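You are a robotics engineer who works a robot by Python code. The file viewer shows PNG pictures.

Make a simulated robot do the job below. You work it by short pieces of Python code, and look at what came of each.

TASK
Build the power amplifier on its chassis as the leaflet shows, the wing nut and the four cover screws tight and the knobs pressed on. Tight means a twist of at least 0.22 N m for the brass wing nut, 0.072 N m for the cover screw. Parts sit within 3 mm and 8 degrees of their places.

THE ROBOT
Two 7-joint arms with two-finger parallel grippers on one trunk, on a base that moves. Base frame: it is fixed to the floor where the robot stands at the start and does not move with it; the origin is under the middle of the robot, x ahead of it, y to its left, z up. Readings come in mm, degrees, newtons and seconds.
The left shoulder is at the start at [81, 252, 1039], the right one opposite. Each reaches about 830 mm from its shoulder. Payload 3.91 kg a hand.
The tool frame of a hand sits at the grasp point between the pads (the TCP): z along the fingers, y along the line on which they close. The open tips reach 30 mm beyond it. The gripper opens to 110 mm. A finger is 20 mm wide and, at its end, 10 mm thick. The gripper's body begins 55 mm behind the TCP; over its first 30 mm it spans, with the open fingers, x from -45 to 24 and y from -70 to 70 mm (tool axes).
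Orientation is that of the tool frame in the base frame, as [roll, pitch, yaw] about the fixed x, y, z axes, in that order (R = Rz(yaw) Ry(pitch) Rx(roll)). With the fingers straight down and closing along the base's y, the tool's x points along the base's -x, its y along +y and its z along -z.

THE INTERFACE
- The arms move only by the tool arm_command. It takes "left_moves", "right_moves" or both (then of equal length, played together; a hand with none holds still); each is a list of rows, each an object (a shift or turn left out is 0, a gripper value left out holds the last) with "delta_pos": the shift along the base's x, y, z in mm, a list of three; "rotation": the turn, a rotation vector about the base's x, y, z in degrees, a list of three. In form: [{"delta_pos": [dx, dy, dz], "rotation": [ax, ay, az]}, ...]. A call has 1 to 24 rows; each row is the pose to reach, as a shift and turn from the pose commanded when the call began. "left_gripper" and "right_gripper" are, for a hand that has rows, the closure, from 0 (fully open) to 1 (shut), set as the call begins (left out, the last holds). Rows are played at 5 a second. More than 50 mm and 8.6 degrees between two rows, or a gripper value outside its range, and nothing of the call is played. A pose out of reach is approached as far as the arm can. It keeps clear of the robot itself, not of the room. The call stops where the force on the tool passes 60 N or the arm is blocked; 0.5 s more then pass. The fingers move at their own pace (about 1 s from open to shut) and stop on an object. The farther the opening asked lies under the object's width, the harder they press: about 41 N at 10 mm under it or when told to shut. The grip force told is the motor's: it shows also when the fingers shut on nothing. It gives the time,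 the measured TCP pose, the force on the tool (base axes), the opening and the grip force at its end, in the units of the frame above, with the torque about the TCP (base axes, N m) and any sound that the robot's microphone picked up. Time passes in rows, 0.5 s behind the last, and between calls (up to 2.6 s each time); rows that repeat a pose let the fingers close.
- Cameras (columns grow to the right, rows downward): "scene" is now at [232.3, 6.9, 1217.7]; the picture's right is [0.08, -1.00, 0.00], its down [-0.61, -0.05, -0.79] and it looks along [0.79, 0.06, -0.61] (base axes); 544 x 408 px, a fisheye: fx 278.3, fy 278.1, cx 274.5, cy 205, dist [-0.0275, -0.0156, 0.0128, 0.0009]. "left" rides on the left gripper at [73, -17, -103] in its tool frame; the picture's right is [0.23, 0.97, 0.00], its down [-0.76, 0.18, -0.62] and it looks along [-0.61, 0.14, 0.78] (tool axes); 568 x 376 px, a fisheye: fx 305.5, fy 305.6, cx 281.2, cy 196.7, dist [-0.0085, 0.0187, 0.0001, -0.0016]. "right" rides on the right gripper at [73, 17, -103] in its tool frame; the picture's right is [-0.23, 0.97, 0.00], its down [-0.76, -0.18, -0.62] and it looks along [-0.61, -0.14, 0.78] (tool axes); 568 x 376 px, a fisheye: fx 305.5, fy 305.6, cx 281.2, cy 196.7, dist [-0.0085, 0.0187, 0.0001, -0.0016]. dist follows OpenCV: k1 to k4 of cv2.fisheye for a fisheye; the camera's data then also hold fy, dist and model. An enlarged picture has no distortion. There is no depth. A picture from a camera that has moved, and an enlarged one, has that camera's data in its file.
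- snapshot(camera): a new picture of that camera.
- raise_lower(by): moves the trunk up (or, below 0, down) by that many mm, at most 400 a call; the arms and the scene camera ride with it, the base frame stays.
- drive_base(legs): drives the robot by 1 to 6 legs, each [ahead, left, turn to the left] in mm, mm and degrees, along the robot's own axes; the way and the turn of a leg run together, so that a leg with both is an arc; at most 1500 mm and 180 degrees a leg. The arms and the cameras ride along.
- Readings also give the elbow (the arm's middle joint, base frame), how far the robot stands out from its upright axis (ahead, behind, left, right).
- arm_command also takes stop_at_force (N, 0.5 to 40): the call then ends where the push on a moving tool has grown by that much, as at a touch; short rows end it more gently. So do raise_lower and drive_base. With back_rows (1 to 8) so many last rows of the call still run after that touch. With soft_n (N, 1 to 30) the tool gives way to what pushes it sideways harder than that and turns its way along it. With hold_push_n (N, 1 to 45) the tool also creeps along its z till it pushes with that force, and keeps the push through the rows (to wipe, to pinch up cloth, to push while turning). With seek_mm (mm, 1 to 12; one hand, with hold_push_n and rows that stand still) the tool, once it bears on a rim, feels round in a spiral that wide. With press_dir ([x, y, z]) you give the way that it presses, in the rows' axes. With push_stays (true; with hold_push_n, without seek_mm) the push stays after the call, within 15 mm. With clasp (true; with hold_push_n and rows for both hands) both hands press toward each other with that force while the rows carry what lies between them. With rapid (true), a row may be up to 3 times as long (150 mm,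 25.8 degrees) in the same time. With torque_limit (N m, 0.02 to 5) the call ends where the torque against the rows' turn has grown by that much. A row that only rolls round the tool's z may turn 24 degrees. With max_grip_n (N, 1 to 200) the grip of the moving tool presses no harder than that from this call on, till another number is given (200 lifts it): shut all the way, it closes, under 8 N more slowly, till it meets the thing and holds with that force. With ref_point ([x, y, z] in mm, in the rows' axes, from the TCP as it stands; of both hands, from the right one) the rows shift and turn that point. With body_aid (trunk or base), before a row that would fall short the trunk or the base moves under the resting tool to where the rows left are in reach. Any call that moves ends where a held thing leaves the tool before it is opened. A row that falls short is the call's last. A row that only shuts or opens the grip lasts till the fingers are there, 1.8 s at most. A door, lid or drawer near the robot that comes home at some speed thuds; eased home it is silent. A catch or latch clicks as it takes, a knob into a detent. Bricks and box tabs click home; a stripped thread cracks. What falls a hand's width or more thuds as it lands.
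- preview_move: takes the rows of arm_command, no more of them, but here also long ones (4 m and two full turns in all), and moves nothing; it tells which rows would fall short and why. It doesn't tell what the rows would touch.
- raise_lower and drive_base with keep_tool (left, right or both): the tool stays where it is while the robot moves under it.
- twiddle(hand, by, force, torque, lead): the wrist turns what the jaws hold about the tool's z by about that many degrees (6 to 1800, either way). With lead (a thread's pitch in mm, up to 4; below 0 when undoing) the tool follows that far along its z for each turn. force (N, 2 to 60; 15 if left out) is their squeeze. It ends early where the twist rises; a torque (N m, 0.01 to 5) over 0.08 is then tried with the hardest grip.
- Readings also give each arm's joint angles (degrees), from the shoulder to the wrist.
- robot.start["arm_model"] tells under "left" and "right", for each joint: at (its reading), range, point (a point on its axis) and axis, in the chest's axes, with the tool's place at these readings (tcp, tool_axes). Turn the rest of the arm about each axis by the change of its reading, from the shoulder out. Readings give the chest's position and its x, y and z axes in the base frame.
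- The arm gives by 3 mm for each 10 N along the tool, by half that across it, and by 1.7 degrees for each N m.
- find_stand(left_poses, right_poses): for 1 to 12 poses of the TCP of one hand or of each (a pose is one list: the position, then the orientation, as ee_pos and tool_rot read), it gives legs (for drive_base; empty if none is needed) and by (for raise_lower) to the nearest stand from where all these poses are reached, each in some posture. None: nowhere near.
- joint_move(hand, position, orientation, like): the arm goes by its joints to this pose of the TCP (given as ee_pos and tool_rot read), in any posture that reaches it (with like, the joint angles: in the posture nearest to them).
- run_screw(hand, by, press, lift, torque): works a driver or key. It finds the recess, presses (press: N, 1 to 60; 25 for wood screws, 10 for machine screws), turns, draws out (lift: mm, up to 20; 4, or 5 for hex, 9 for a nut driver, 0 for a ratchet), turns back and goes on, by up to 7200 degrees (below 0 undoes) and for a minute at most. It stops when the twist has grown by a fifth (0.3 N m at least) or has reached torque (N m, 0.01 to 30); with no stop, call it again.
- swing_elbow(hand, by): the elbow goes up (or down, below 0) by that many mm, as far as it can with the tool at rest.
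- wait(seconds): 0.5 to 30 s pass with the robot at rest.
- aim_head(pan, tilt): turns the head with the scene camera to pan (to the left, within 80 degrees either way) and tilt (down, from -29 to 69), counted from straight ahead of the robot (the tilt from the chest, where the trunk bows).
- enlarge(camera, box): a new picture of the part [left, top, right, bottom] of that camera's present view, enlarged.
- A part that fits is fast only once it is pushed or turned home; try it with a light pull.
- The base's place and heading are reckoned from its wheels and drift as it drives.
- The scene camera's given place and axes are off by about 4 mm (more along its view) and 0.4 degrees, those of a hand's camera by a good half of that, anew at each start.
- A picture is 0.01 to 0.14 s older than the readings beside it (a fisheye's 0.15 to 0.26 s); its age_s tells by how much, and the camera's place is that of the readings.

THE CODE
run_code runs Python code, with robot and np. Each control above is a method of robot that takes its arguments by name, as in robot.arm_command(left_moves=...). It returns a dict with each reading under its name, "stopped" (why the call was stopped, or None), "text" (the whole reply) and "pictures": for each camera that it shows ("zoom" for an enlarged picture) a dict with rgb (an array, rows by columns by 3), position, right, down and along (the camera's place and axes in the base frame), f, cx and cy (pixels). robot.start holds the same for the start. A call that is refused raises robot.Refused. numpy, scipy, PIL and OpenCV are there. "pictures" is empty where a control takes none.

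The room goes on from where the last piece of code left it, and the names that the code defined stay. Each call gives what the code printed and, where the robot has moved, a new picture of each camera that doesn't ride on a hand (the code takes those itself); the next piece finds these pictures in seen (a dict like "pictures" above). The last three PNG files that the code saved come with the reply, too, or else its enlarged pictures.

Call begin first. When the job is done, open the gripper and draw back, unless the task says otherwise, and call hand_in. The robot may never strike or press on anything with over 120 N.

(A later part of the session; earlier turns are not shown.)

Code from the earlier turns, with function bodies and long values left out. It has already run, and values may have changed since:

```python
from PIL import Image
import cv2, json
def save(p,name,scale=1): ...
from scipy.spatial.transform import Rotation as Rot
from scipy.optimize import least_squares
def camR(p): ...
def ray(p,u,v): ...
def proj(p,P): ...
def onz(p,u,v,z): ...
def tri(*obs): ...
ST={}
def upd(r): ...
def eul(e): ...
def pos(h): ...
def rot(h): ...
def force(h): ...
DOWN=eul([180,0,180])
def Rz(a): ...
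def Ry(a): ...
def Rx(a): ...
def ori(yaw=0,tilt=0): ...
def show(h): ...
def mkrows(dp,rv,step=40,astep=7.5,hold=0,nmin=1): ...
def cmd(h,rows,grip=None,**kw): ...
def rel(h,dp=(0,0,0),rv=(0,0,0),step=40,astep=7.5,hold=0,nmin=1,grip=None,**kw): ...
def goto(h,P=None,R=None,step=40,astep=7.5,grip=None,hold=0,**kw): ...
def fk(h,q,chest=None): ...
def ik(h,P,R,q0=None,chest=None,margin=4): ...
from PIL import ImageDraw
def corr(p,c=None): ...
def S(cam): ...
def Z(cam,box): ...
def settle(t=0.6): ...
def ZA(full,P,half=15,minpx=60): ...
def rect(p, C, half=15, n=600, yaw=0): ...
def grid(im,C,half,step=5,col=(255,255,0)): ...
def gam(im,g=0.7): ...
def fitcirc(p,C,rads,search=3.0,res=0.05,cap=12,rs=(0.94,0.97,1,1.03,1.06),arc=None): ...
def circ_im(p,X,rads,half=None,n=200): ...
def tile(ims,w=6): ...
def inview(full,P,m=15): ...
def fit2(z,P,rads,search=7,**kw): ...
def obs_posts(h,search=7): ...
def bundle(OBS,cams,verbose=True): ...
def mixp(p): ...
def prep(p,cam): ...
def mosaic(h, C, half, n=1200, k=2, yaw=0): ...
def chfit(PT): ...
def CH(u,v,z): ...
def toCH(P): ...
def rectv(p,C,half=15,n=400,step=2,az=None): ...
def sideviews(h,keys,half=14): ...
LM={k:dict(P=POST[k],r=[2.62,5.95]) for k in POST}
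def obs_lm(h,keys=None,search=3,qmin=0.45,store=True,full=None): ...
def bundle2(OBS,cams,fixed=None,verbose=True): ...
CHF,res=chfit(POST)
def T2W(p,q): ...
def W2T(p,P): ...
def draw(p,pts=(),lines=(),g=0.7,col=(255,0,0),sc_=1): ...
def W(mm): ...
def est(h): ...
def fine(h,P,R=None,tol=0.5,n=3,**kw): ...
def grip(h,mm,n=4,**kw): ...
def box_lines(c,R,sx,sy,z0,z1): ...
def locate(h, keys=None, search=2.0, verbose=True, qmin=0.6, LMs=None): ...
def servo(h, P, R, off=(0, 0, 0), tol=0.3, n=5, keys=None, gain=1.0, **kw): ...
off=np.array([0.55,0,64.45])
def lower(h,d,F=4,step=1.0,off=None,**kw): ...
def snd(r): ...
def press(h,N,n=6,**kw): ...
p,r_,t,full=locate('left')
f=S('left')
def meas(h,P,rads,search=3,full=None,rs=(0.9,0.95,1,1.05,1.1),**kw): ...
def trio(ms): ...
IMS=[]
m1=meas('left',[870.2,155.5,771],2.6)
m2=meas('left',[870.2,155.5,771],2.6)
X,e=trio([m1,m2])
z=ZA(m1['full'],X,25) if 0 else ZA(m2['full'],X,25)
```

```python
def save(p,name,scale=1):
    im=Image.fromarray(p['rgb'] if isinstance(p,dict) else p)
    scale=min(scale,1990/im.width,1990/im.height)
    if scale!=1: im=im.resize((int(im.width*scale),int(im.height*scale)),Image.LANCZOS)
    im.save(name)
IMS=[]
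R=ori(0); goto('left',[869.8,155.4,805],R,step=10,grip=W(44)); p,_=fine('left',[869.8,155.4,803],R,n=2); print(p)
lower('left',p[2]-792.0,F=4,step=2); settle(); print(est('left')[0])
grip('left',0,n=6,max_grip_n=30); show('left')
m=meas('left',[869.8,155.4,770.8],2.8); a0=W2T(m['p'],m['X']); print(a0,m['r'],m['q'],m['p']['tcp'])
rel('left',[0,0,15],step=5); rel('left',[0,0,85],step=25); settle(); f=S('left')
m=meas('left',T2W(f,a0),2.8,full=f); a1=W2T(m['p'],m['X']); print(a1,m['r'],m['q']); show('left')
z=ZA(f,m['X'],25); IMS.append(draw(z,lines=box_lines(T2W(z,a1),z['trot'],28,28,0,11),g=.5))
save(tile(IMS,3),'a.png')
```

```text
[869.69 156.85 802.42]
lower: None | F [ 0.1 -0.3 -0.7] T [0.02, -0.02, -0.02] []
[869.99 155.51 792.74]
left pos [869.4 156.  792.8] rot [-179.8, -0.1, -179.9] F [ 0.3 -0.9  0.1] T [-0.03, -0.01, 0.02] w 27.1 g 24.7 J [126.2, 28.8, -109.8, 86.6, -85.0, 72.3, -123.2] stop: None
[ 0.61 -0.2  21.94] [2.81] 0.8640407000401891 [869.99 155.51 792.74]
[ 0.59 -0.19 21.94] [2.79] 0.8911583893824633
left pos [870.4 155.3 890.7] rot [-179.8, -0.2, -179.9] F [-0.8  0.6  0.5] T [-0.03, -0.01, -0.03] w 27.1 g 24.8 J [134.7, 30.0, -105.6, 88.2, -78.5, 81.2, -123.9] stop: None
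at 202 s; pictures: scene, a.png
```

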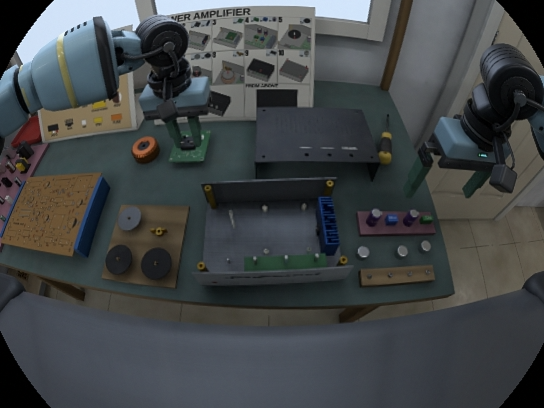

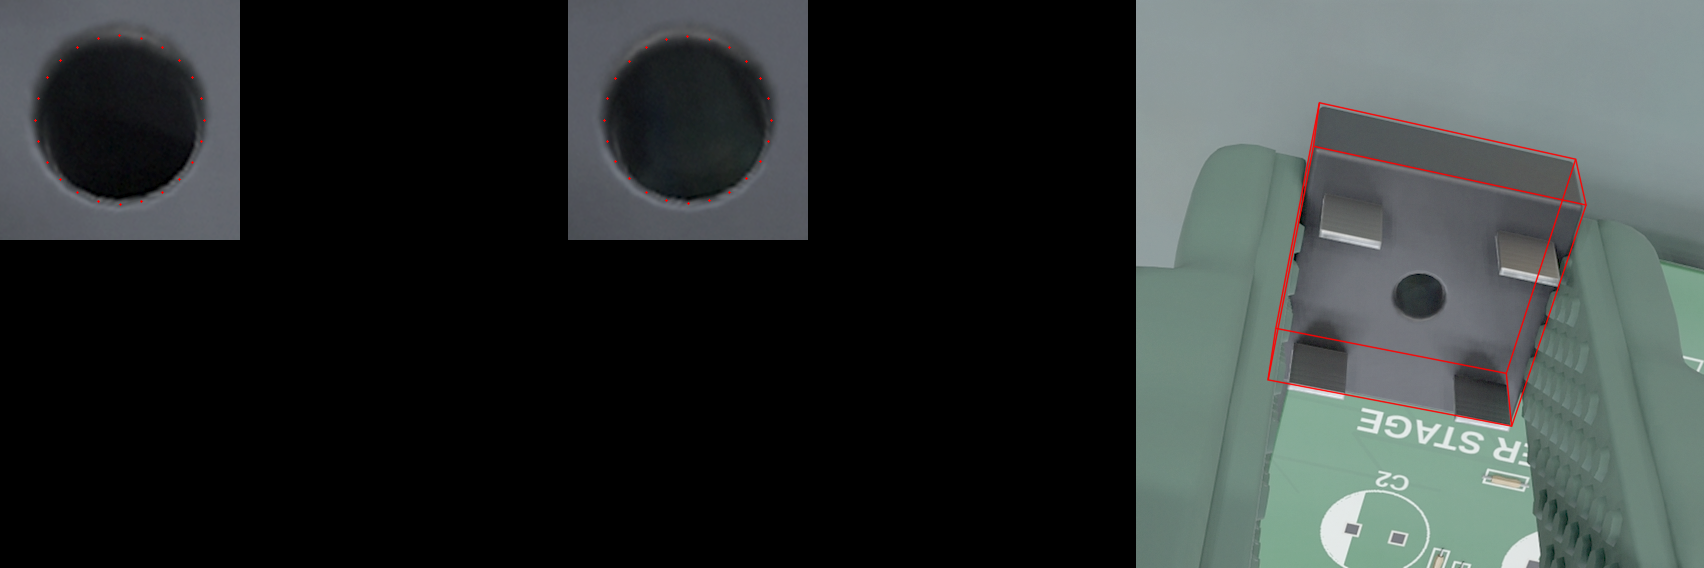

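```python
IMS=[]
R=ori(CHF[2]); off=np.array([0.6,-0.15,32.9]); T=LM['rp']['P'].copy()
goto('left',[T[0],T[1],895],R,step=30); p,r_,t,full=locate('left'); print(p)
rel('left',np.array([T[0]+.6,T[1],835])-p,step=10,stop_at_force=6); show('left')
e,t,full=servo('left',[T[0],T[1],789],R,off,keys=['FL','BL','bolt','s1','s2','s3','s4'])
save(gam(full['rgb']),'a.png',2)
```

```text
loc [ 0.18 -0.09  0.38] [('FL', 0.04), ('FR', 0.05), ('rp', 0.04), ('bolt', 0.27), ('s1', 0.09), ('s2', 0.04), ('s3', 0.06), ('s4', 0.1)]
[669.65  75.52 894.73]
left pos [676.3  74.7 836.9] rot [180.0, 0.3, -177.9] F [0.3 0.3 0.8] T [-0.02, 0.02, 0.02] w 27.1 g 24.8 J [133.6, 25.8, -108.8, 125.5, -89.7, 73.0, -79.7] stop: None
  loc [-0.36 -0.38  0.06] [('FL', 0.05), ('s1', 0.03), ('s2', 0.01)]
  err [ -1.69  -0.15 -15.04] [-0.05  0.21 -0.01]
  loc [-0.27 -0.16 -0.07] [('FL', 0.02)]
  err [ 0.02  0.96 -0.02] [0.01 0.21 0.03]
  loc [-1.19  0.04 -0.07] [('FL', 0.04)]
  err [-0.24 -0.16 -0.11] [-0.05 -0.26  0.01]
at 211 s; pictures: scene, a.png
```

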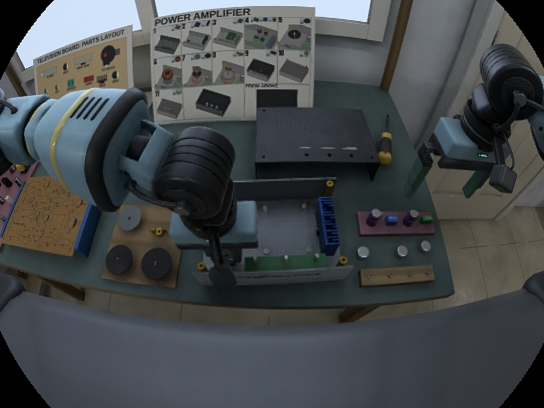

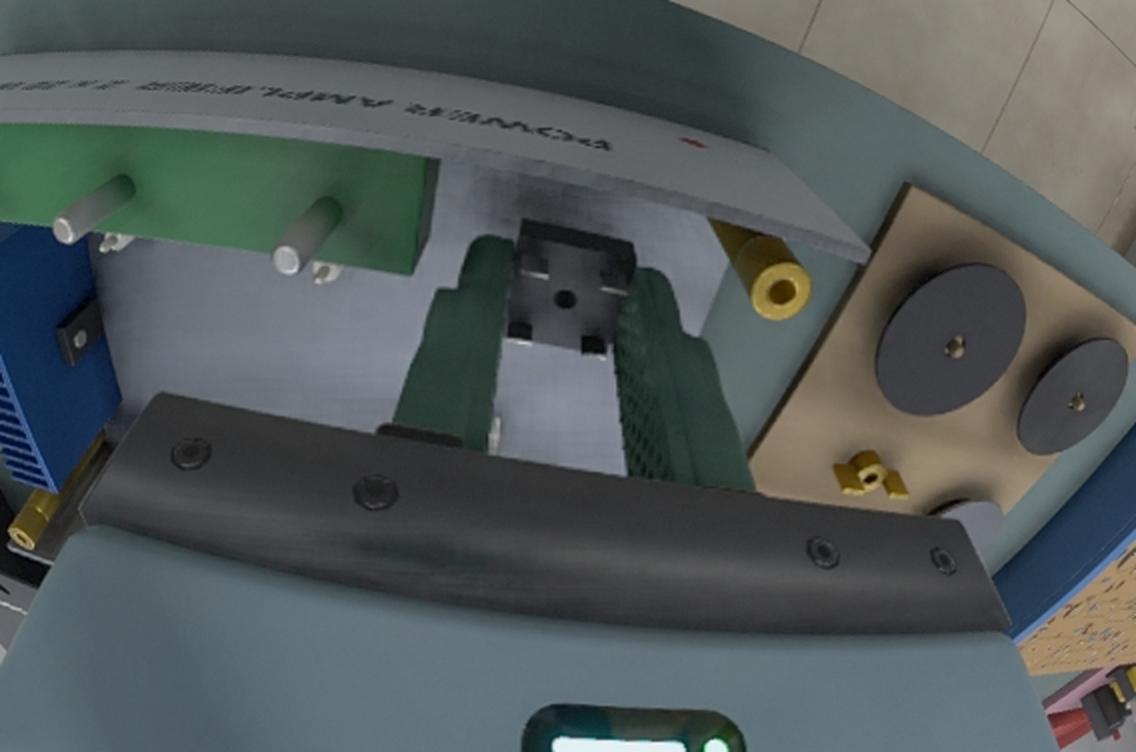

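```python
r=lower('left',23,F=4)
p,r_,t,full=locate('left',['FL','s1','s2']); print(toCH(p+r_.apply(off)),force('left'))
z=ZA(full,T2W(full,a1),25); save(draw(z,g=.5,sc_=1.5),'a.png')
```

```text
lower: stopped in row 23 (left hand): the force on the tool changed by as much as was asked; the commanded pose now lies on the row's line, as far along as the tool got | F [ 0.1 -0.1  0.4] T [0.01, -0.03, -0.01] []
  loc [-0.34 -0.2  -0.1 ] [('FL', 0.03)]
[-43.98  74.13 769.44] [ 0.   0.2 -0.4]
at 217 s; pictures: scene, a.png
```

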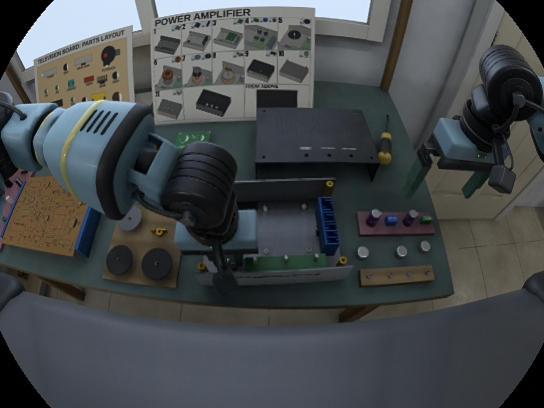

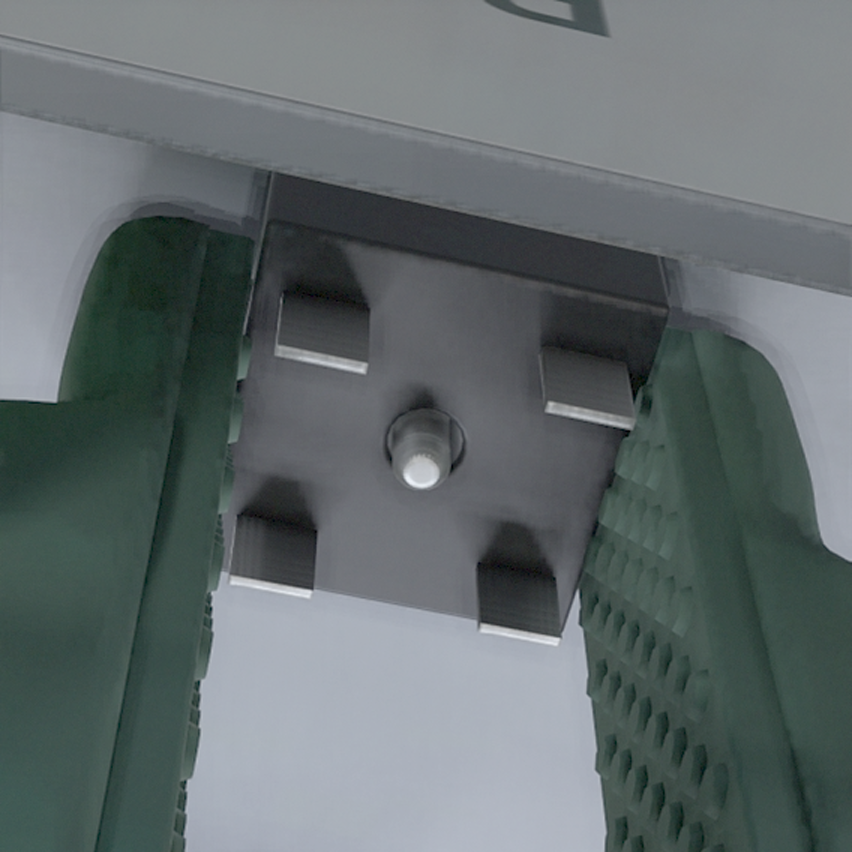

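```python
press('left',6,n=4); grip('left',34); rel('left',[0,0,30],step=5); rel('left',[0,0,70],step=20); LM['rp']['off']=False
goto('left',[860,190,900],ori(0),grip=W(100)); settle()
def rectp(p,O,ex,ey,hx,hy,k=10,step=5):
    xs=np.arange(-hx,hx,1/k); ys=np.arange(-hy,hy,1/k); U,V=np.meshgrid(xs,ys)
    P=np.asarray(O,float)+U[...,None]*np.asarray(ex,float)+V[...,None]*np.asarray(ey,float); uv=proj(p,P).astype(np.float32)
    im=gam(cv2.remap(p['rgb'],uv[...,0],uv[...,1],cv2.INTER_CUBIC),.6); I=Image.fromarray(im); d=ImageDraw.Draw(I,'RGBA')
    for x in np.arange(-(hx//step)*step,hx,step): d.line([(x+hx)*k,0,(x+hx)*k,im.shape[0]],fill=(255,255,0,70)); d.text(((x+hx)*k+2,2),'%g'%x,fill=(255,255,0,255))
    for y in np.arange(-(hy//step)*step,hy,step): d.line([0,(y+hy)*k,im.shape[1],(y+hy)*k],fill=(255,255,0,70)); d.text((2,(y+hy)*k-11),'%g'%y,fill=(255,255,0,255))
    return np.array(I)
f=S('left'); w=ST['left_width']/2; ims=[]
for s in(-1,1):
    O=T2W(f,[10,s*w,0]); z=ZA(f,T2W(f,[10,s*(w+8),-5]),40)
    ims.append(rectp(z,O,f['trot'].apply([0,s,0]),f['trot'].apply([0,0,1]),30,50,8))
save(tile(ims,2),'a.png')
IMS=[]
goto('left',[925,200,880],ori(0,5),grip=0); show('left')
PH={'s1':[912,230.3],'s2':[909.8,154.5],'s3':[1000,228],'s4':[998,152]}
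ms={k:[meas('left',[*v,776],[2.2,3.7],4)] for k,v in PH.items()}
for k in ms: print(k,ms[k][0]['X'],ms[k][0]['r'],ms[k][0]['q'])
save(tile(IMS,4),'b.png'); save(gam(S('left')['rgb']),'c.png',2)
```

```text
press [674.2  75.3 802.7] [-1.1  1.4  4.7] [0.0, -0.01, 0.0] []
left pos [925.2 197.7 881. ] rot [180.0, -5.6, -179.8] F [ 0.4 -0.5  0.1] T [0.03, 0.01, -0.01] w 109.6 g 0.0 J [129.0, 26.1, -102.5, 66.7, -77.1, 88.2, -140.4] stop: None
s1 [910.9  227.12 776.  ] [2.18 3.66] 0.9987383854224043
s2 [908.74 153.3  776.  ] [2.18 3.66] 0.9992981461000598
s3 [998.62 224.62 776.  ] [2.17 3.64] 0.997108757606938
s4 [996.6  150.78 776.  ] [2.17 3.64] 0.9979336638784626
at 228 s; pictures: scene, a.png, b.png, c.png
```

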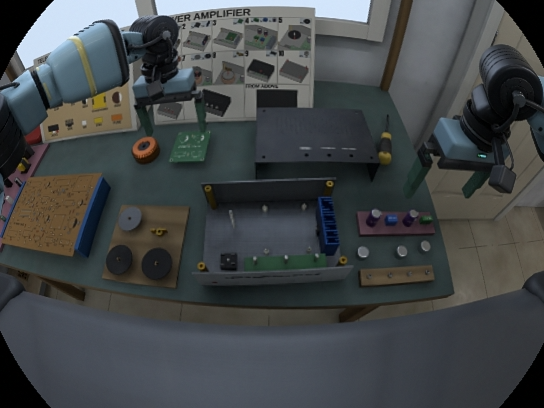

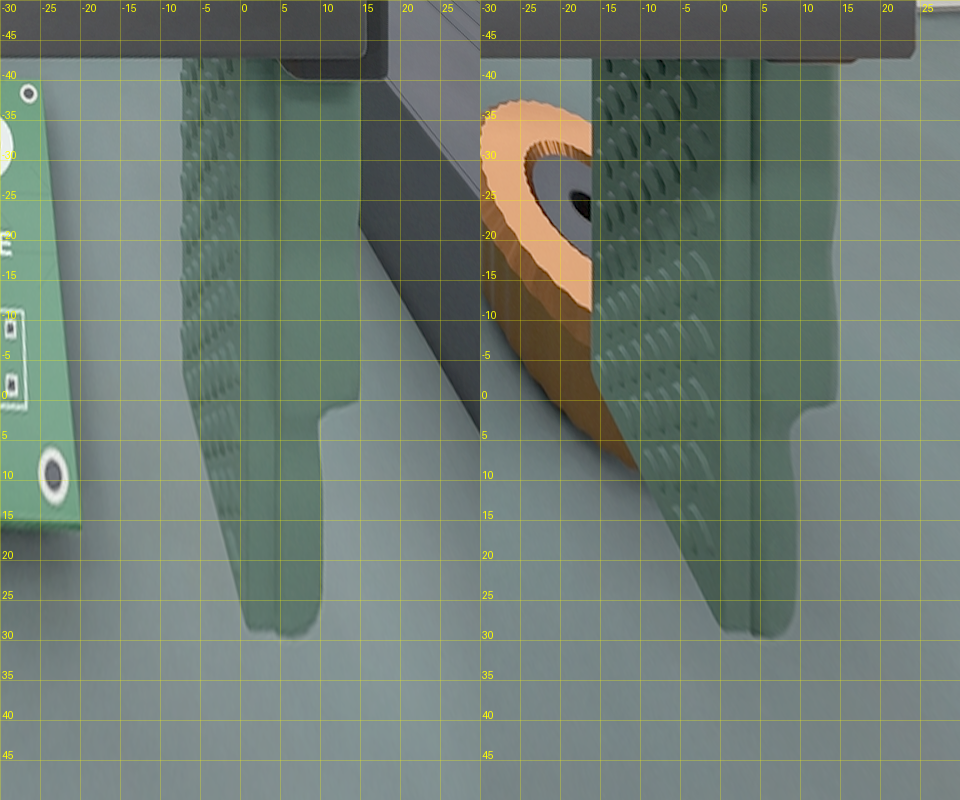

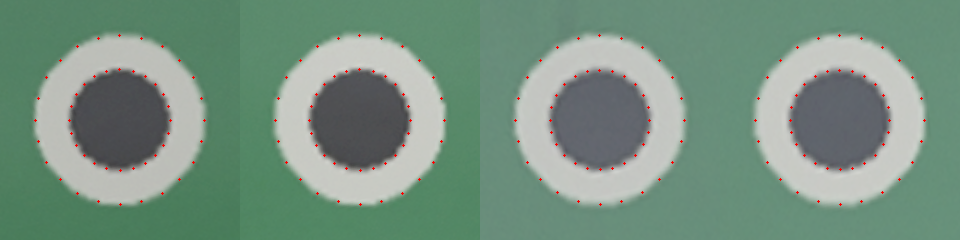

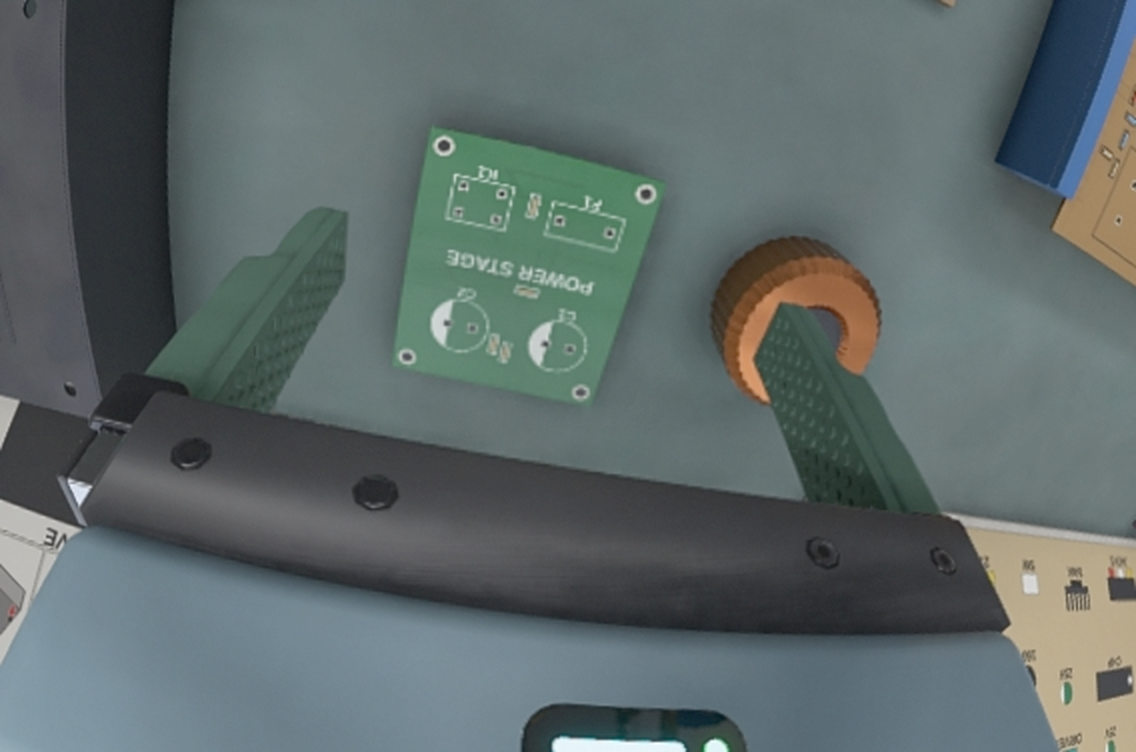

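```python
f=S('left')
Hs=np.array([ms[k][0]['X'] for k in('s1','s2','s3','s4')])
zp=775.6; Hs=np.array([onz(ms[k][0]['p'],*ms[k][0]['uv'],zp) for k in('s1','s2','s3','s4')])
def fit2d(A,B):
    A=np.array(A,float)[:,:2];B=np.array(B,float)[:,:2]; a=A-A.mean(0); b=B-B.mean(0)
    th=np.arctan2((a[:,0]*b[:,1]-a[:,1]*b[:,0]).sum(),(a*b).sum()); R=np.array([[np.cos(th),-np.sin(th)],[np.sin(th),np.cos(th)]])
    c=B.mean(0)-R@A.mean(0); return c,np.degrees(th),B-(A@R.T+c)
PHN=np.array([[-44,37],[-44,-37],[44,37],[44,-37.]])
pc,pyaw,res=fit2d(PHN,Hs); print(pc,pyaw,res)
pm=mosaic('left',[*pc,zp],55,1100,2,yaw=pyaw); save(grid(gam(pm),[0,0,0],55,5),'a.png')
G=np.r_[pc,800]+Rz(pyaw).apply([47.1,0,0]); print(G)
for dz in(0,60):
    print(robot.preview_move(left_moves=[{'delta_pos':(G+[0,0,dz]-pos('left')).tolist(),'rotation':(ori(pyaw)*rot('left').inv()).as_rotvec(degrees=True).tolist()}])['text'])
    print(ik('left',G+[0,0,dz],ori(pyaw)))
print(ST['chest position'])
```

```text
[953.88 188.97] -1.6310304468921657 [[ 0.03 -0.  ]
 [-0.02  0.01]
 [-0.05 -0.  ]
 [ 0.04 -0.01]]
[1000.96  187.63  800.  ]
every row is in reach
(array([ 118.85,    9.67, -103.46,   32.81,  -79.86,   79.8 , -158.81]), np.float64(0.0017360335779004461))
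every row is in reach
(array([ 124.45,   11.41, -102.5 ,   36.49,  -78.9 ,   84.79, -157.1 ]), np.float64(0.0013565682763755256))
[359.9, 0.3, 1075.3]
at 228 s; pictures: scene, a.png
```

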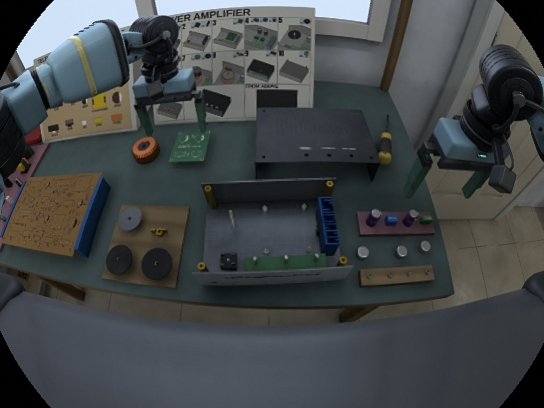

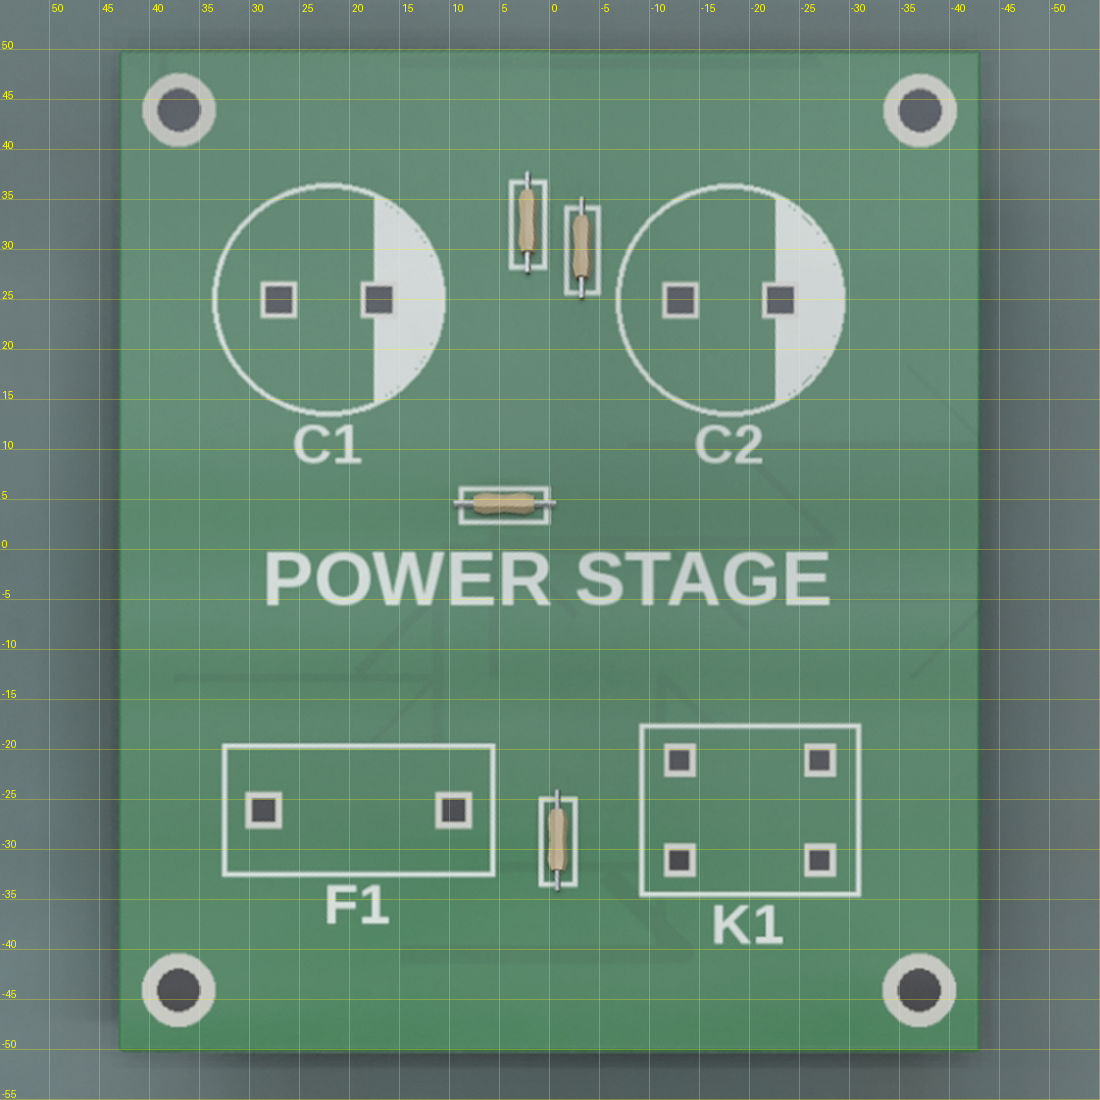

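```python
IMS=[]
R=ori(pyaw); goto('left',G+[0,0,50],R,step=20,grip=W(100)); p,_=fine('left',G+[0,0,16],R,n=3); print(p); show('left')
lower('left',p[2]-800.5,F=4,step=2); settle(); f=S('left'); print(f['tcp'])
m3=meas('left',Hs[2],[2.17,3.65],2,full=f); m4=meas('left',Hs[3],[2.17,3.65],2,full=f); print(W2T(f,m3['X']),W2T(f,m4['X']),m3['q'],m4['q'])
save(gam(f['rgb']),'a.png',2)
```

```text
[1000.68  187.4   816.25]
left pos [1000.1  186.9  815.8] rot [180.0, 0.2, 178.2] F [0.1 0.3 0.7] T [-0.01, 0.04, -0.02] w 100.3 g 0.0 J [121.7, 11.3, -105.3, 36.2, -77.8, 80.4, -157.5] stop: None
lower: None | F [0.3 0.  0.8] T [-0.01, -0.01, 0.01] []
[1000.    189.02  799.96]
[ 2.89 36.59 24.36] [  2.72 -37.44  24.34] 0.9909794941575915 0.9843723025706286
at 234 s; pictures: scene, a.png
```

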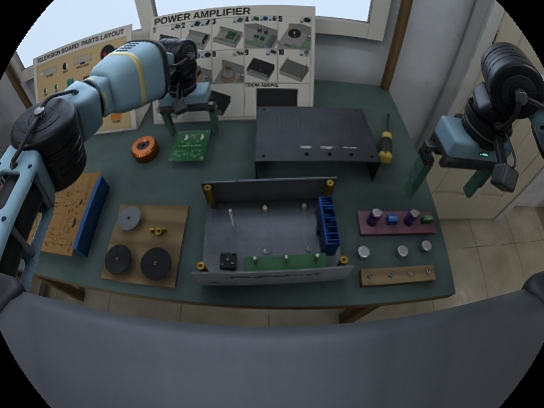

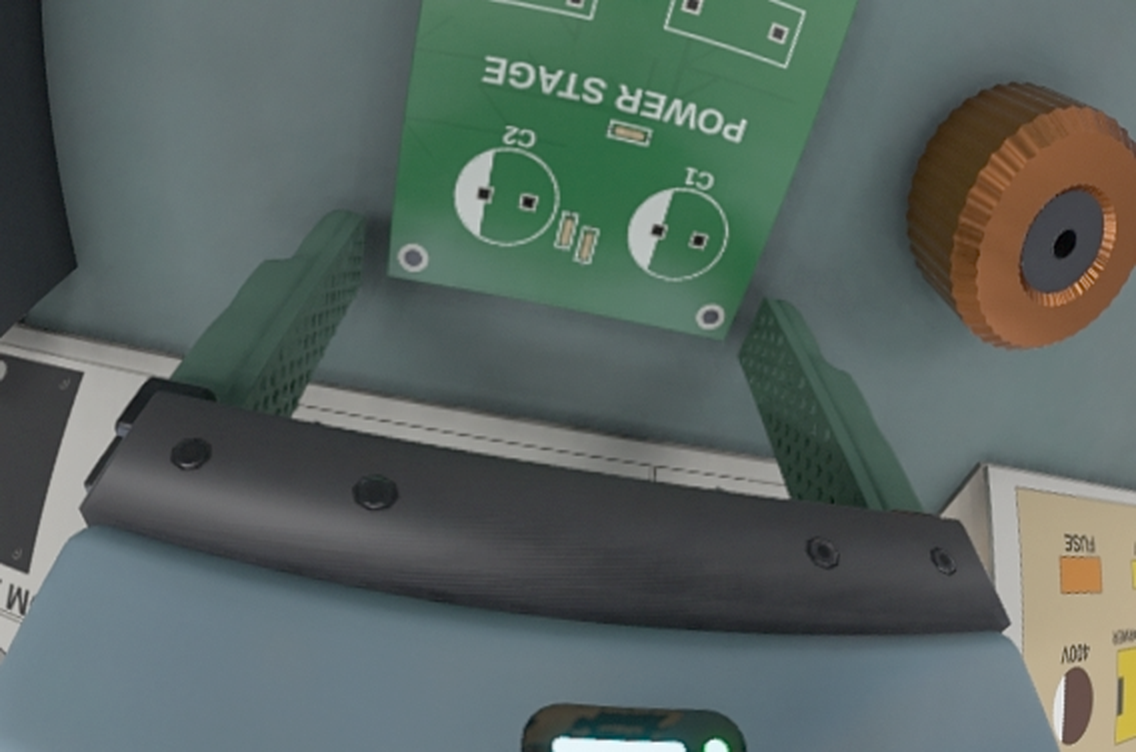

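```python
grip('left',0,n=6,max_grip_n=30); show('left')
rel('left',[0,0,10],step=3); rel('left',[-20,0,50],step=15); settle(); show('left')
PMg=cv2.GaussianBlur(pm.min(2).astype(np.float32),(0,0),1.0)
PFE=[(44,37),(44,-37),(25,27),(25,17),(25,-13),(25,-23),(-3,24),(-3,-24),(-3,0),(10.5,22),(10.5,-18),(-26,28.5),(-26,9.5),(-21,-13),(-21,-27),(-31,-13),(-31,-27),(-44,37),(-44,-37)]
def pcb_obs(full,O,Rp,search=2.5,feats=None):
    out=[]
    for (u,v) in feats or PFE:
        P=O+Rp.apply([u,v,0])
        if not inview(full,P,12): continue
        z=ZA(full,P,5+search+1); hw=42; sp=int(search*10)
        s=np.arange(-hw-sp,hw+sp+1)*110/1099.; U,V=np.meshgrid(s,s)
        uv=proj(z,P+Rp.apply(np.stack([-V,-U,0*U],-1).reshape(-1,3)).reshape(*U.shape,3)).astype(np.float32)
        im=cv2.GaussianBlur(cv2.remap(z['rgb'],uv[...,0],uv[...,1],cv2.INTER_CUBIC).min(2).astype(np.float32),(0,0),1.0)
        tp=cv2.getRectSubPix(PMg,(2*hw+1,2*hw+1),(549.5-v*1099/110.,549.5-u*1099/110.))
        c=cv2.matchTemplate(im,tp,cv2.TM_CCOEFF_NORMED); _,q,_,(j,i)=cv2.minMaxLoc(c)
        if q<0.8 or not(0<i<2*sp and 0<j<2*sp): continue
        di=i-sp+0.5*(c[i-1,j]-c[i+1,j])/(c[i-1,j]-2*c[i,j]+c[i+1,j]); dj=j-sp+0.5*(c[i,j-1]-c[i,j+1])/(c[i,j-1]-2*c[i,j]+c[i,j+1])
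        X=P+Rp.apply([-di/10,-dj/10,0]); out.append(((u,v),ray(z,*proj(z,X)),q))
    return out
def pcb_pose(obs,O,Rp,sig=(3,3,3,3,3,3)):
    def un(x): return O+x[:3],Rot.from_rotvec(x[3:],degrees=True)*Rp
    def rs(x):
        o_,R_=un(x); out=[]
        for (u,v),(c,d),q in obs:
            w=o_+R_.apply([u,v,0])-c; out.append(w-d*(w@d))
        return np.array(out)
    s=least_squares(lambda x:np.r_[rs(x).ravel()/0.05,x/np.array(sig)],np.zeros(6),loss='soft_l1')
    return (*un(s.x),np.linalg.norm(rs(s.x),axis=1))
f=S('left'); O=T2W(f,[46.8,0,24.35]); Rp=f['trot']*DOWN.inv()
ob=pcb_obs(f,O,Rp); O,Rp,res=pcb_pose(ob,O,Rp); pcb_t=W2T(f,O); pcb_R=f['trot'].inv()*Rp
print(len(ob),res,pcb_t,(DOWN*pcb_R).as_euler('xyz',degrees=True))
sc=S('scene'); z=ZA(sc,[950,190,790],80); save(gam(z['rgb']),'a.png',1.6)
```

```text
left pos [1000.9  188.9  800.1] rot [180.0, 0.2, 178.2] F [ 0.2 -0.3  0.8] T [-0.02, -0.02, 0.04] w 84.8 g 24.1 J [120.1, 10.6, -105.4, 34.8, -78.2, 79.1, -158.2] stop: None
left pos [982.5 188.6 859.7] rot [-180.0, -0.2, 178.1] F [ 0.   0.  -0.4] T [0.01, 0.0, 0.02] w 84.8 g 24.2 J [126.9, 17.0, -104.4, 48.8, -77.9, 83.2, -151.0] stop: None
12 [0.07 0.07 0.02 0.04 0.07 0.04 0.03 0.09 0.05 0.03 0.06 0.06] [46.94 -0.36 24.68] [-0.08 -0.02  0.29]
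at 239 s; pictures: scene, a.png
```

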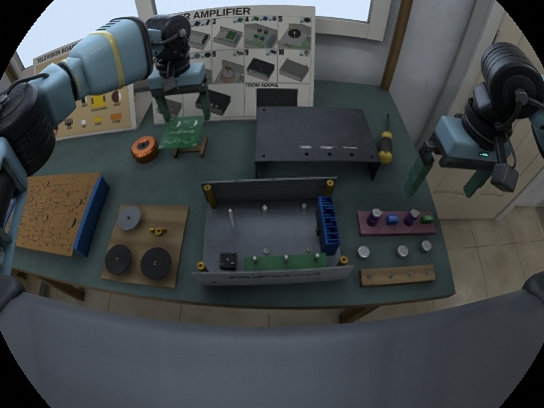

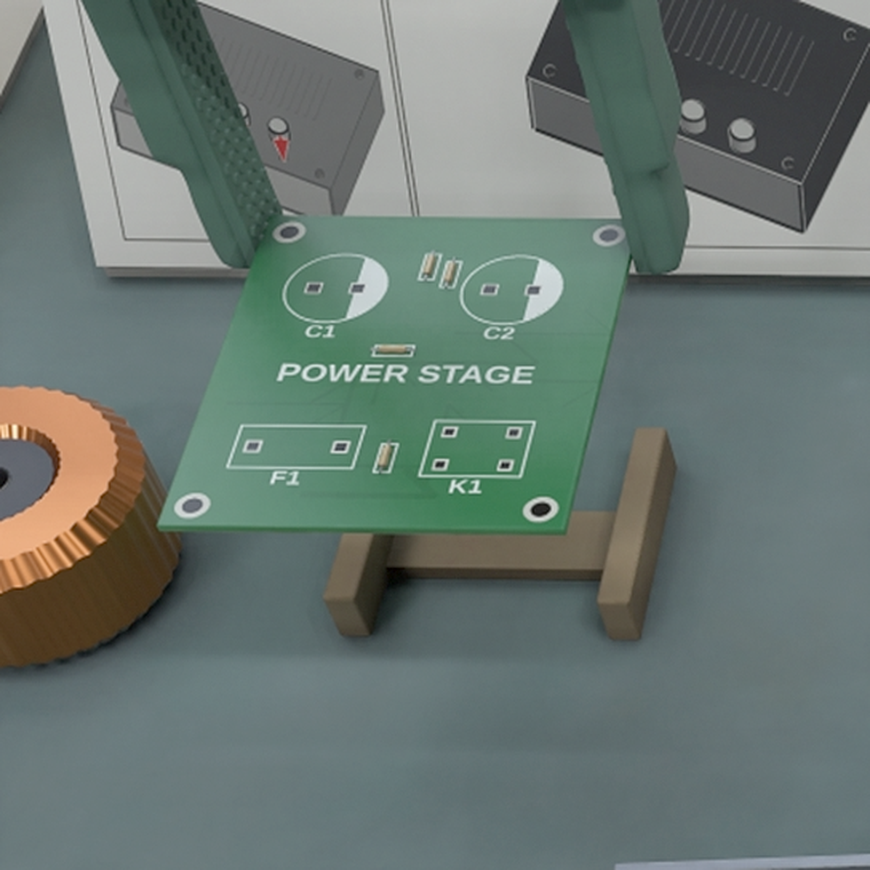

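```python
IMS=[]
sc_,syaw,res=fit2d(PHN,[LM[k]['P'] for k in('s1','s2','s3','s4')]); print(sc_,syaw,res)
R=Rz(syaw)*pcb_R.inv(); Tt=np.r_[sc_,790.5]; Tcp=Tt-R.apply(pcb_t); print(Tcp)
goto('left',[930,170,900],R,step=25); goto('left',[Tcp[0],Tcp[1],900],R,step=25)
keys=['BL','BR','bolt','rp','FL','FR']
p,r_,t,full=locate('left',keys); rel('left',Tcp+[0,0,45]-p,step=10,stop_at_force=5)
p,r_,t,full=locate('left',keys); print(p-Tcp); rel('left',Tcp+[0,0,12]-p,step=5,stop_at_force=4)
e,t,full=servo('left',Tt,R,pcb_t,keys=keys,tol=0.25)
save(gam(full['rgb']),'a.png',2)
ob=pcb_obs(full,T2W(full,pcb_t),full['trot']*pcb_R); O,Rp,res=pcb_pose(ob,T2W(full,pcb_t),full['trot']*pcb_R); print(O+t-Tt,Rp.as_euler('xyz',degrees=True))
```

```text
[736.54 -25.25] 2.0795751731197933 [[ 0.06  0.03]
 [ 0.06 -0.03]
 [-0.05  0.04]
 [-0.07 -0.03]]
[783.45 -23.45 815.17]
  loc [ 0.25 -0.55  0.47] [('BL', 0.07), ('BR', 0.16), ('bolt', 0.04)]
  loc [-0.03 -0.1  -0.44] [('BL', 0.15), ('BR', 0.22), ('bolt', 0.08)]
[ 0.49 -0.05 45.59]
  loc [-0.11 -0.46 -0.01] [('BL', 0.06), ('BR', 0.06), ('bolt', 0.01)]
  err [  0.06   0.88 -13.01] [ 0.3   0.06 -0.07]
  loc [ 0.26 -0.07 -0.16] [('bolt', 0.03), ('rp', 0.22)]
  err [-0.27  1.4   0.94] [-0.2   0.23 -0.1 ]
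  loc [ 0.37 -0.92 -0.2 ] [('bolt', 0.05)]
  err [-0.4   0.04 -0.48] [-0.18  0.23 -0.16]
  loc [-0.26 -0.34 -0.16] [('bolt', 0.04)]
  err [ 0.48 -0.93  0.77] [ 0.29 -0.29  0.38]
  loc [-0.25  0.08  0.01] [('bolt', 0.02)]
  err [ 0.43  0.13 -0.33] [-0.24 -0.24 -0.05]
  loc [ 0.49 -0.1  -0.1 ] [('bolt', 0.02), ('rp', 0.21)]
  err [ 0.42 -0.66  0.14] [ 0.25  0.31 -0.12]
[-0.4   0.65 -0.18] [-0.2  -0.3   2.21]
at 254 s; pictures: scene, a.png
```

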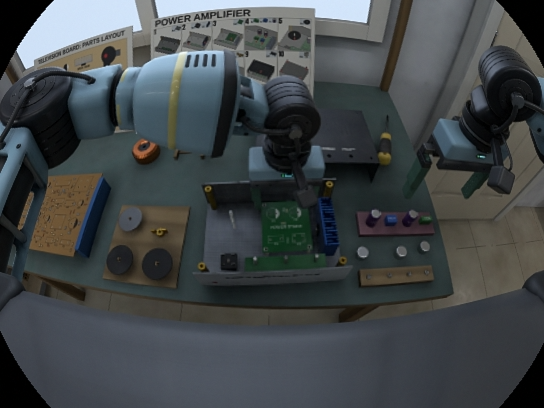

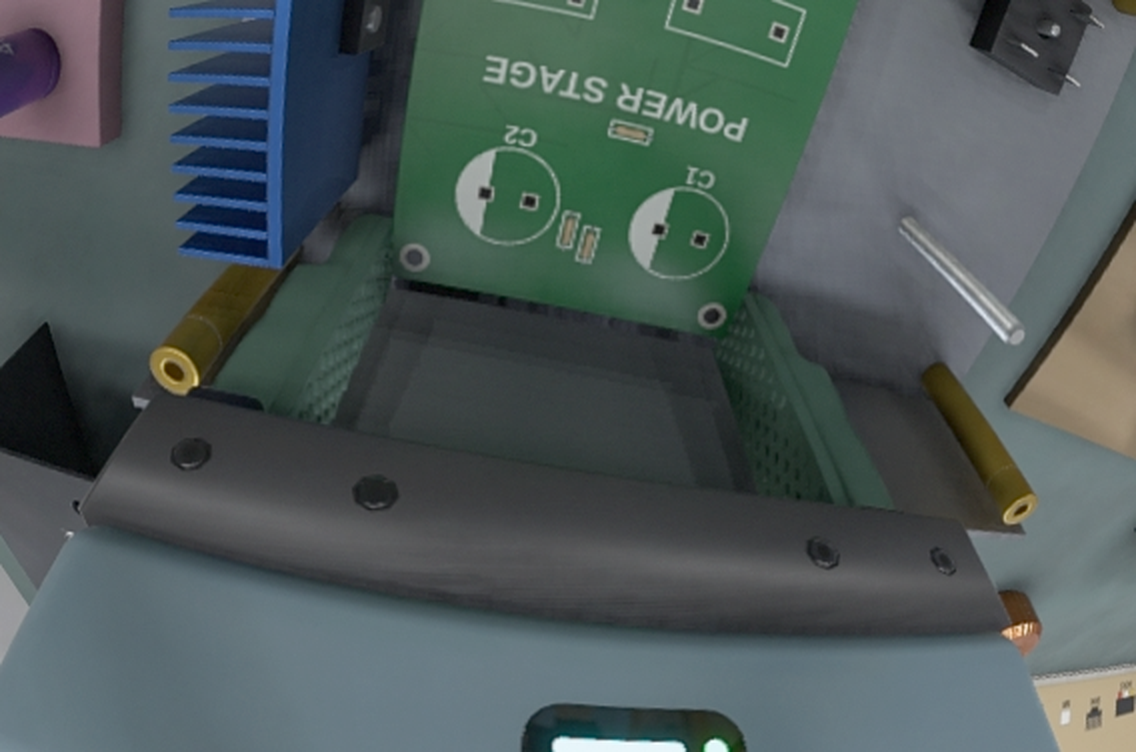

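```python
def inview(full,P,m=12):
    c=proj(full,P); H,W_=full['rgb'].shape[:2]
    if not(m<c[0]<W_-m and m<c[1]<H-m): return False
    if full['cam']=='scene': return True
    o=W2T(full,full['position']); q=W2T(full,P); x=o+(q-o)*np.linspace(0,1,200)[:,None]
    return not np.any((x[:,0]>-45)&(x[:,0]<17.5)&(abs(x[:,1])<65)&(x[:,2]>-110)&(x[:,2]<-55))
def servo(h,P,R,off=(0,0,0),tol=0.3,n=5,keys=None,gain=0.8,rtol=0.5,ztol=1.2,locf=None,**kw):
    for i in range(n+1):
        p,r,t,full=(locf or locate)(h,keys); e=np.asarray(P)-(p+r.apply(off)); rv=(R*r.inv()).as_rotvec(degrees=True)
        print('  err',e,rv)
        rv=np.where(abs(rv)<rtol,0,rv*0.8)
        if (np.linalg.norm(e[:2])<tol and abs(e[2])<ztol and not rv.any()) or i==n: break
        d=e*(gain if np.linalg.norm(e)<2 else 1)
        if abs(e[2])<ztol*.7: d[2]=0
        rel(h,d-np.cross(np.radians(rv),r.apply(off)),rv,step=5,hold=1,**kw)
    return e,t,full
e,t,full=servo('left',Tt,R,pcb_t,keys=keys,tol=0.25)
save(gam(full['rgb']),'a.png',1)
```

```text
loc [ 0.41 -0.27 -0.08] [('BL', 0.14), ('BR', 0.12), ('bolt', 0.06), ('rp', 0.2)]
  err [ 0.53 -0.51  0.12] [ 0.25  0.31 -0.07]
  loc [ 0.42 -0.26 -0.05] [('BL', 0.13), ('BR', 0.12), ('bolt', 0.06), ('rp', 0.22)]
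  err [ 0.52 -0.51  0.09] [ 0.25  0.31 -0.07]
  loc [ 0.12  0.66 -0.45] [('BL', 0.07), ('BR', 0.04), ('bolt', 0.06), ('rp', 0.24)]
  err [-0.48  0.58  0.14] [ 0.28  0.28 -0.1 ]
  loc [ 0.11  0.7  -0.43] [('BL', 0.08), ('BR', 0.05), ('bolt', 0.06), ('rp', 0.23)]
  err [-0.53  0.54  0.13] [ 0.28  0.29 -0.1 ]
  loc [-0.25 -0.05 -0.21] [('BL', 0.09), ('BR', 0.04), ('bolt', 0.05), ('rp', 0.18)]
  err [ 0.49 -0.52  0.27] [ 0.29  0.3  -0.08]
  loc [-0.18 -0.03 -0.21] [('BL', 0.09), ('BR', 0.04), ('bolt', 0.05), ('rp', 0.2)]
  err [ 0.48 -0.54  0.27] [ 0.29  0.29 -0.07]
at 260 s; pictures: scene, a.png
```

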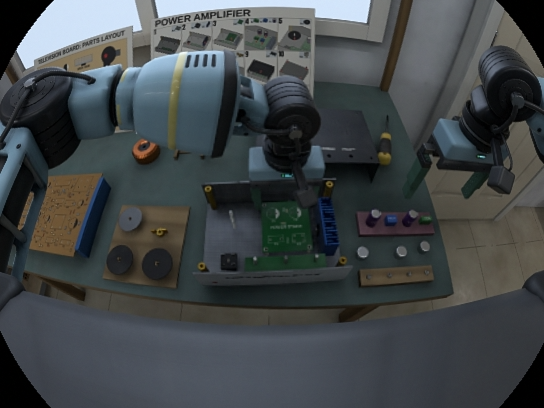

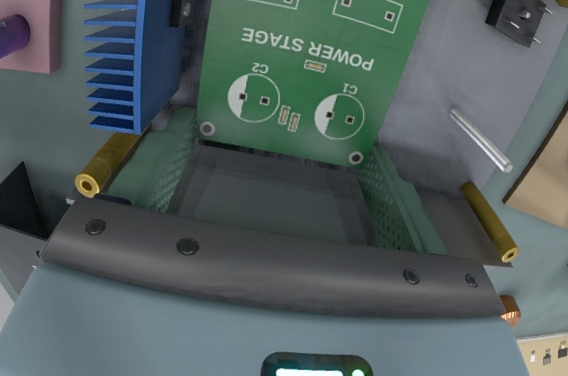

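```python
def nudge(h,d,rv=(0,0,0),up=(0,0,3),**kw):
    d=np.asarray(d,float); rv=np.asarray(rv,float); up=np.asarray(up,float)
    n=int(np.ceil(max(np.linalg.norm(d)/8,np.linalg.norm(rv)/5,1)))
    rows=[{'delta_pos':(d*i/n+up).tolist(),'rotation':(rv*i/n).tolist()} for i in range(1,n+1)]
    rows+=[rows[-1]]+[{'delta_pos':d.tolist(),'rotation':rv.tolist()}]*2
    return cmd(h,rows,**kw)
def servo(h,P,R,off=(0,0,0),tol=0.25,n=4,keys=None,rtol=0.15,ztol=1.0,locf=None,first=True,**kw):
    if first: nudge(h,[0,0,0])
    for i in range(n+1):
        p,r,t,full=(locf or locate)(h,keys); e=np.asarray(P)-(p+r.apply(off)); rv=(R*r.inv()).as_rotvec(degrees=True)
        print('  err',e,rv)
        rv=np.where(abs(rv)<rtol,0,rv)
        if (np.linalg.norm(e[:2])<tol and abs(e[2])<ztol and not rv.any()) or i==n: break
        nudge(h,e-np.cross(np.radians(rv),r.apply(off)),rv,**kw)
    return e,t,full
def fine(h,P,R=None,tol=0.6,n=2,**kw):
    for i in range(n):
        settle(0.5); p,r=est(h); dp=np.asarray(P)-p; rv=np.zeros(3) if R is None else (R*r.inv()).as_rotvec(degrees=True)
        if np.linalg.norm(dp)<tol and np.linalg.norm(rv)<0.2: break
        nudge(h,dp,rv,**kw)
    settle(0.5); return est(h)
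e,t,full=servo('left',Tt,R,pcb_t,keys=keys,tol=0.2)
save(gam(full['rgb']),'a.png',1)
```

```text
loc [-0.28  0.24 -0.51] [('BL', 0.11), ('BR', 0.16), ('bolt', 0.08), ('rp', 0.22)]
  err [-0.03 -0.39  0.33] [ 0.29  0.29 -0.02]
  loc [ 0.61  0.03 -0.28] [('BL', 0.12), ('BR', 0.15), ('bolt', 0.02), ('rp', 0.21)]
  err [ 0.84  0.75 -0.97] [-0.19 -0.16 -0.01]
  loc [-0.04  0.46 -0.12] [('BL', 0.07), ('BR', 0.07), ('bolt', 0.04), ('rp', 0.27)]
  err [-0.17 -0.14  0.37] [-0.16  0.3  -0.05]
  loc [-0.54 -0.74 -0.02] [('BL', 0.14), ('BR', 0.15), ('bolt', 0.06)]
  err [-0.36 -0.46 -0.14] [ 0.27 -0.16 -0.08]
  loc [-0.69 -0.03  0.02] [('BL', 0.06), ('BR', 0.05), ('bolt', 0.04), ('rp', 0.17)]
  err [-0.26  0.86 -0.12] [-0.12 -0.1  -0.03]
at 268 s; pictures: scene, a.png
```

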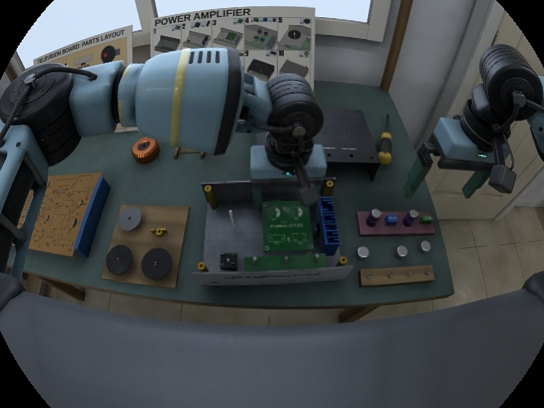

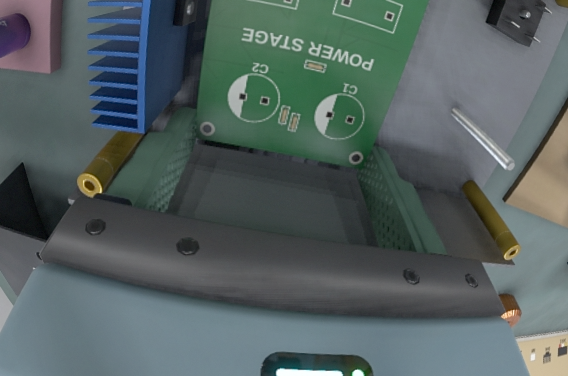

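```python
e,t,full=servo('left',Tt,R,pcb_t,keys=keys,tol=0.15,rtol=0.5)
save(gam(full['rgb']),'a.png',1)
```

```text
loc [-0.07  0.5  -0.34] [('BL', 0.05), ('BR', 0.05), ('bolt', 0.03), ('rp', 0.18)]
  err [-0.37  0.84 -0.54] [-0.12 -0.1  -0.03]
  loc [ 0.14  0.57 -0.44] [('BL', 0.06), ('BR', 0.06), ('bolt', 0.02), ('rp', 0.2)]
  err [-0.15  0.72  0.19] [-0.12 -0.1  -0.03]
  loc [ 0.48  0.29 -0.03] [('BL', 0.08), ('BR', 0.19), ('bolt', 0.05), ('rp', 0.28)]
  err [ 0.6  -1.15 -0.25] [-0.13 -0.13  0.01]
  loc [ 1.16  0.08 -0.49] [('BL', 0.13), ('BR', 0.17), ('bolt', 0.05), ('rp', 0.32)]
  err [-0.27  0.22  0.95] [-0.22 -0.17 -0.05]
  loc [-0.2  -0.5  -0.07] [('BL', 0.04), ('BR', 0.07), ('bolt', 0.03), ('rp', 0.09)]
  err [ 0.5  -0.   -0.09] [-0.11 -0.08 -0.02]
at 275 s; pictures: scene, a.png
```

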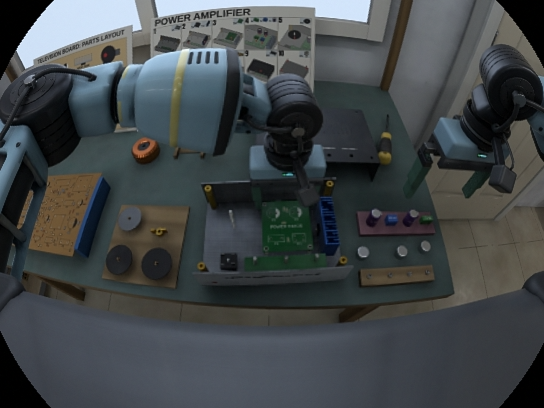

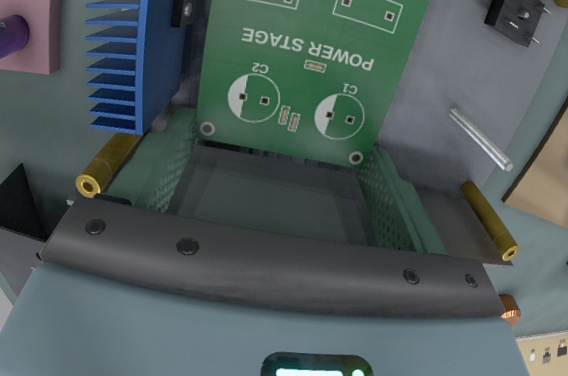

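```python
r=lower('left',13,F=3)
p,r_,t,full=locate('left',keys); print(p+r_.apply(pcb_t)-np.r_[sc_,780.4],force('left'))
ob=pcb_obs(full,T2W(full,pcb_t),full['trot']*pcb_R); O,Rp,res=pcb_pose(ob,T2W(full,pcb_t),full['trot']*pcb_R); print(O+t-np.r_[sc_,780.4],Rp.as_euler('xyz',degrees=True))
save(gam(full['rgb']),'a.png',2)
sc=S('scene'); z=ZA(sc,[*sc_,780],65); save(gam(z['rgb']),'b.png',1.6)
```

```text
lower: stopped in row 12 (left hand): the force on the tool changed by as much as was asked; the commanded pose now lies on the row's line, as far along as the tool got | F [-1.   1.1  0.3] T [-0.06, 0.0, -0.02] ['heard: snap']
  loc [-0.67 -0.22 -0.13] [('BL', 0.05), ('bolt', 0.06), ('rp', 0.16)]
[ 0.15  0.12 -0.21] [1.2 1.8 0.4]
[ 0.15  0.13 -0.34] [ 0.03 -0.09  2.11]
at 279 s; pictures: scene, a.png, b.png
```

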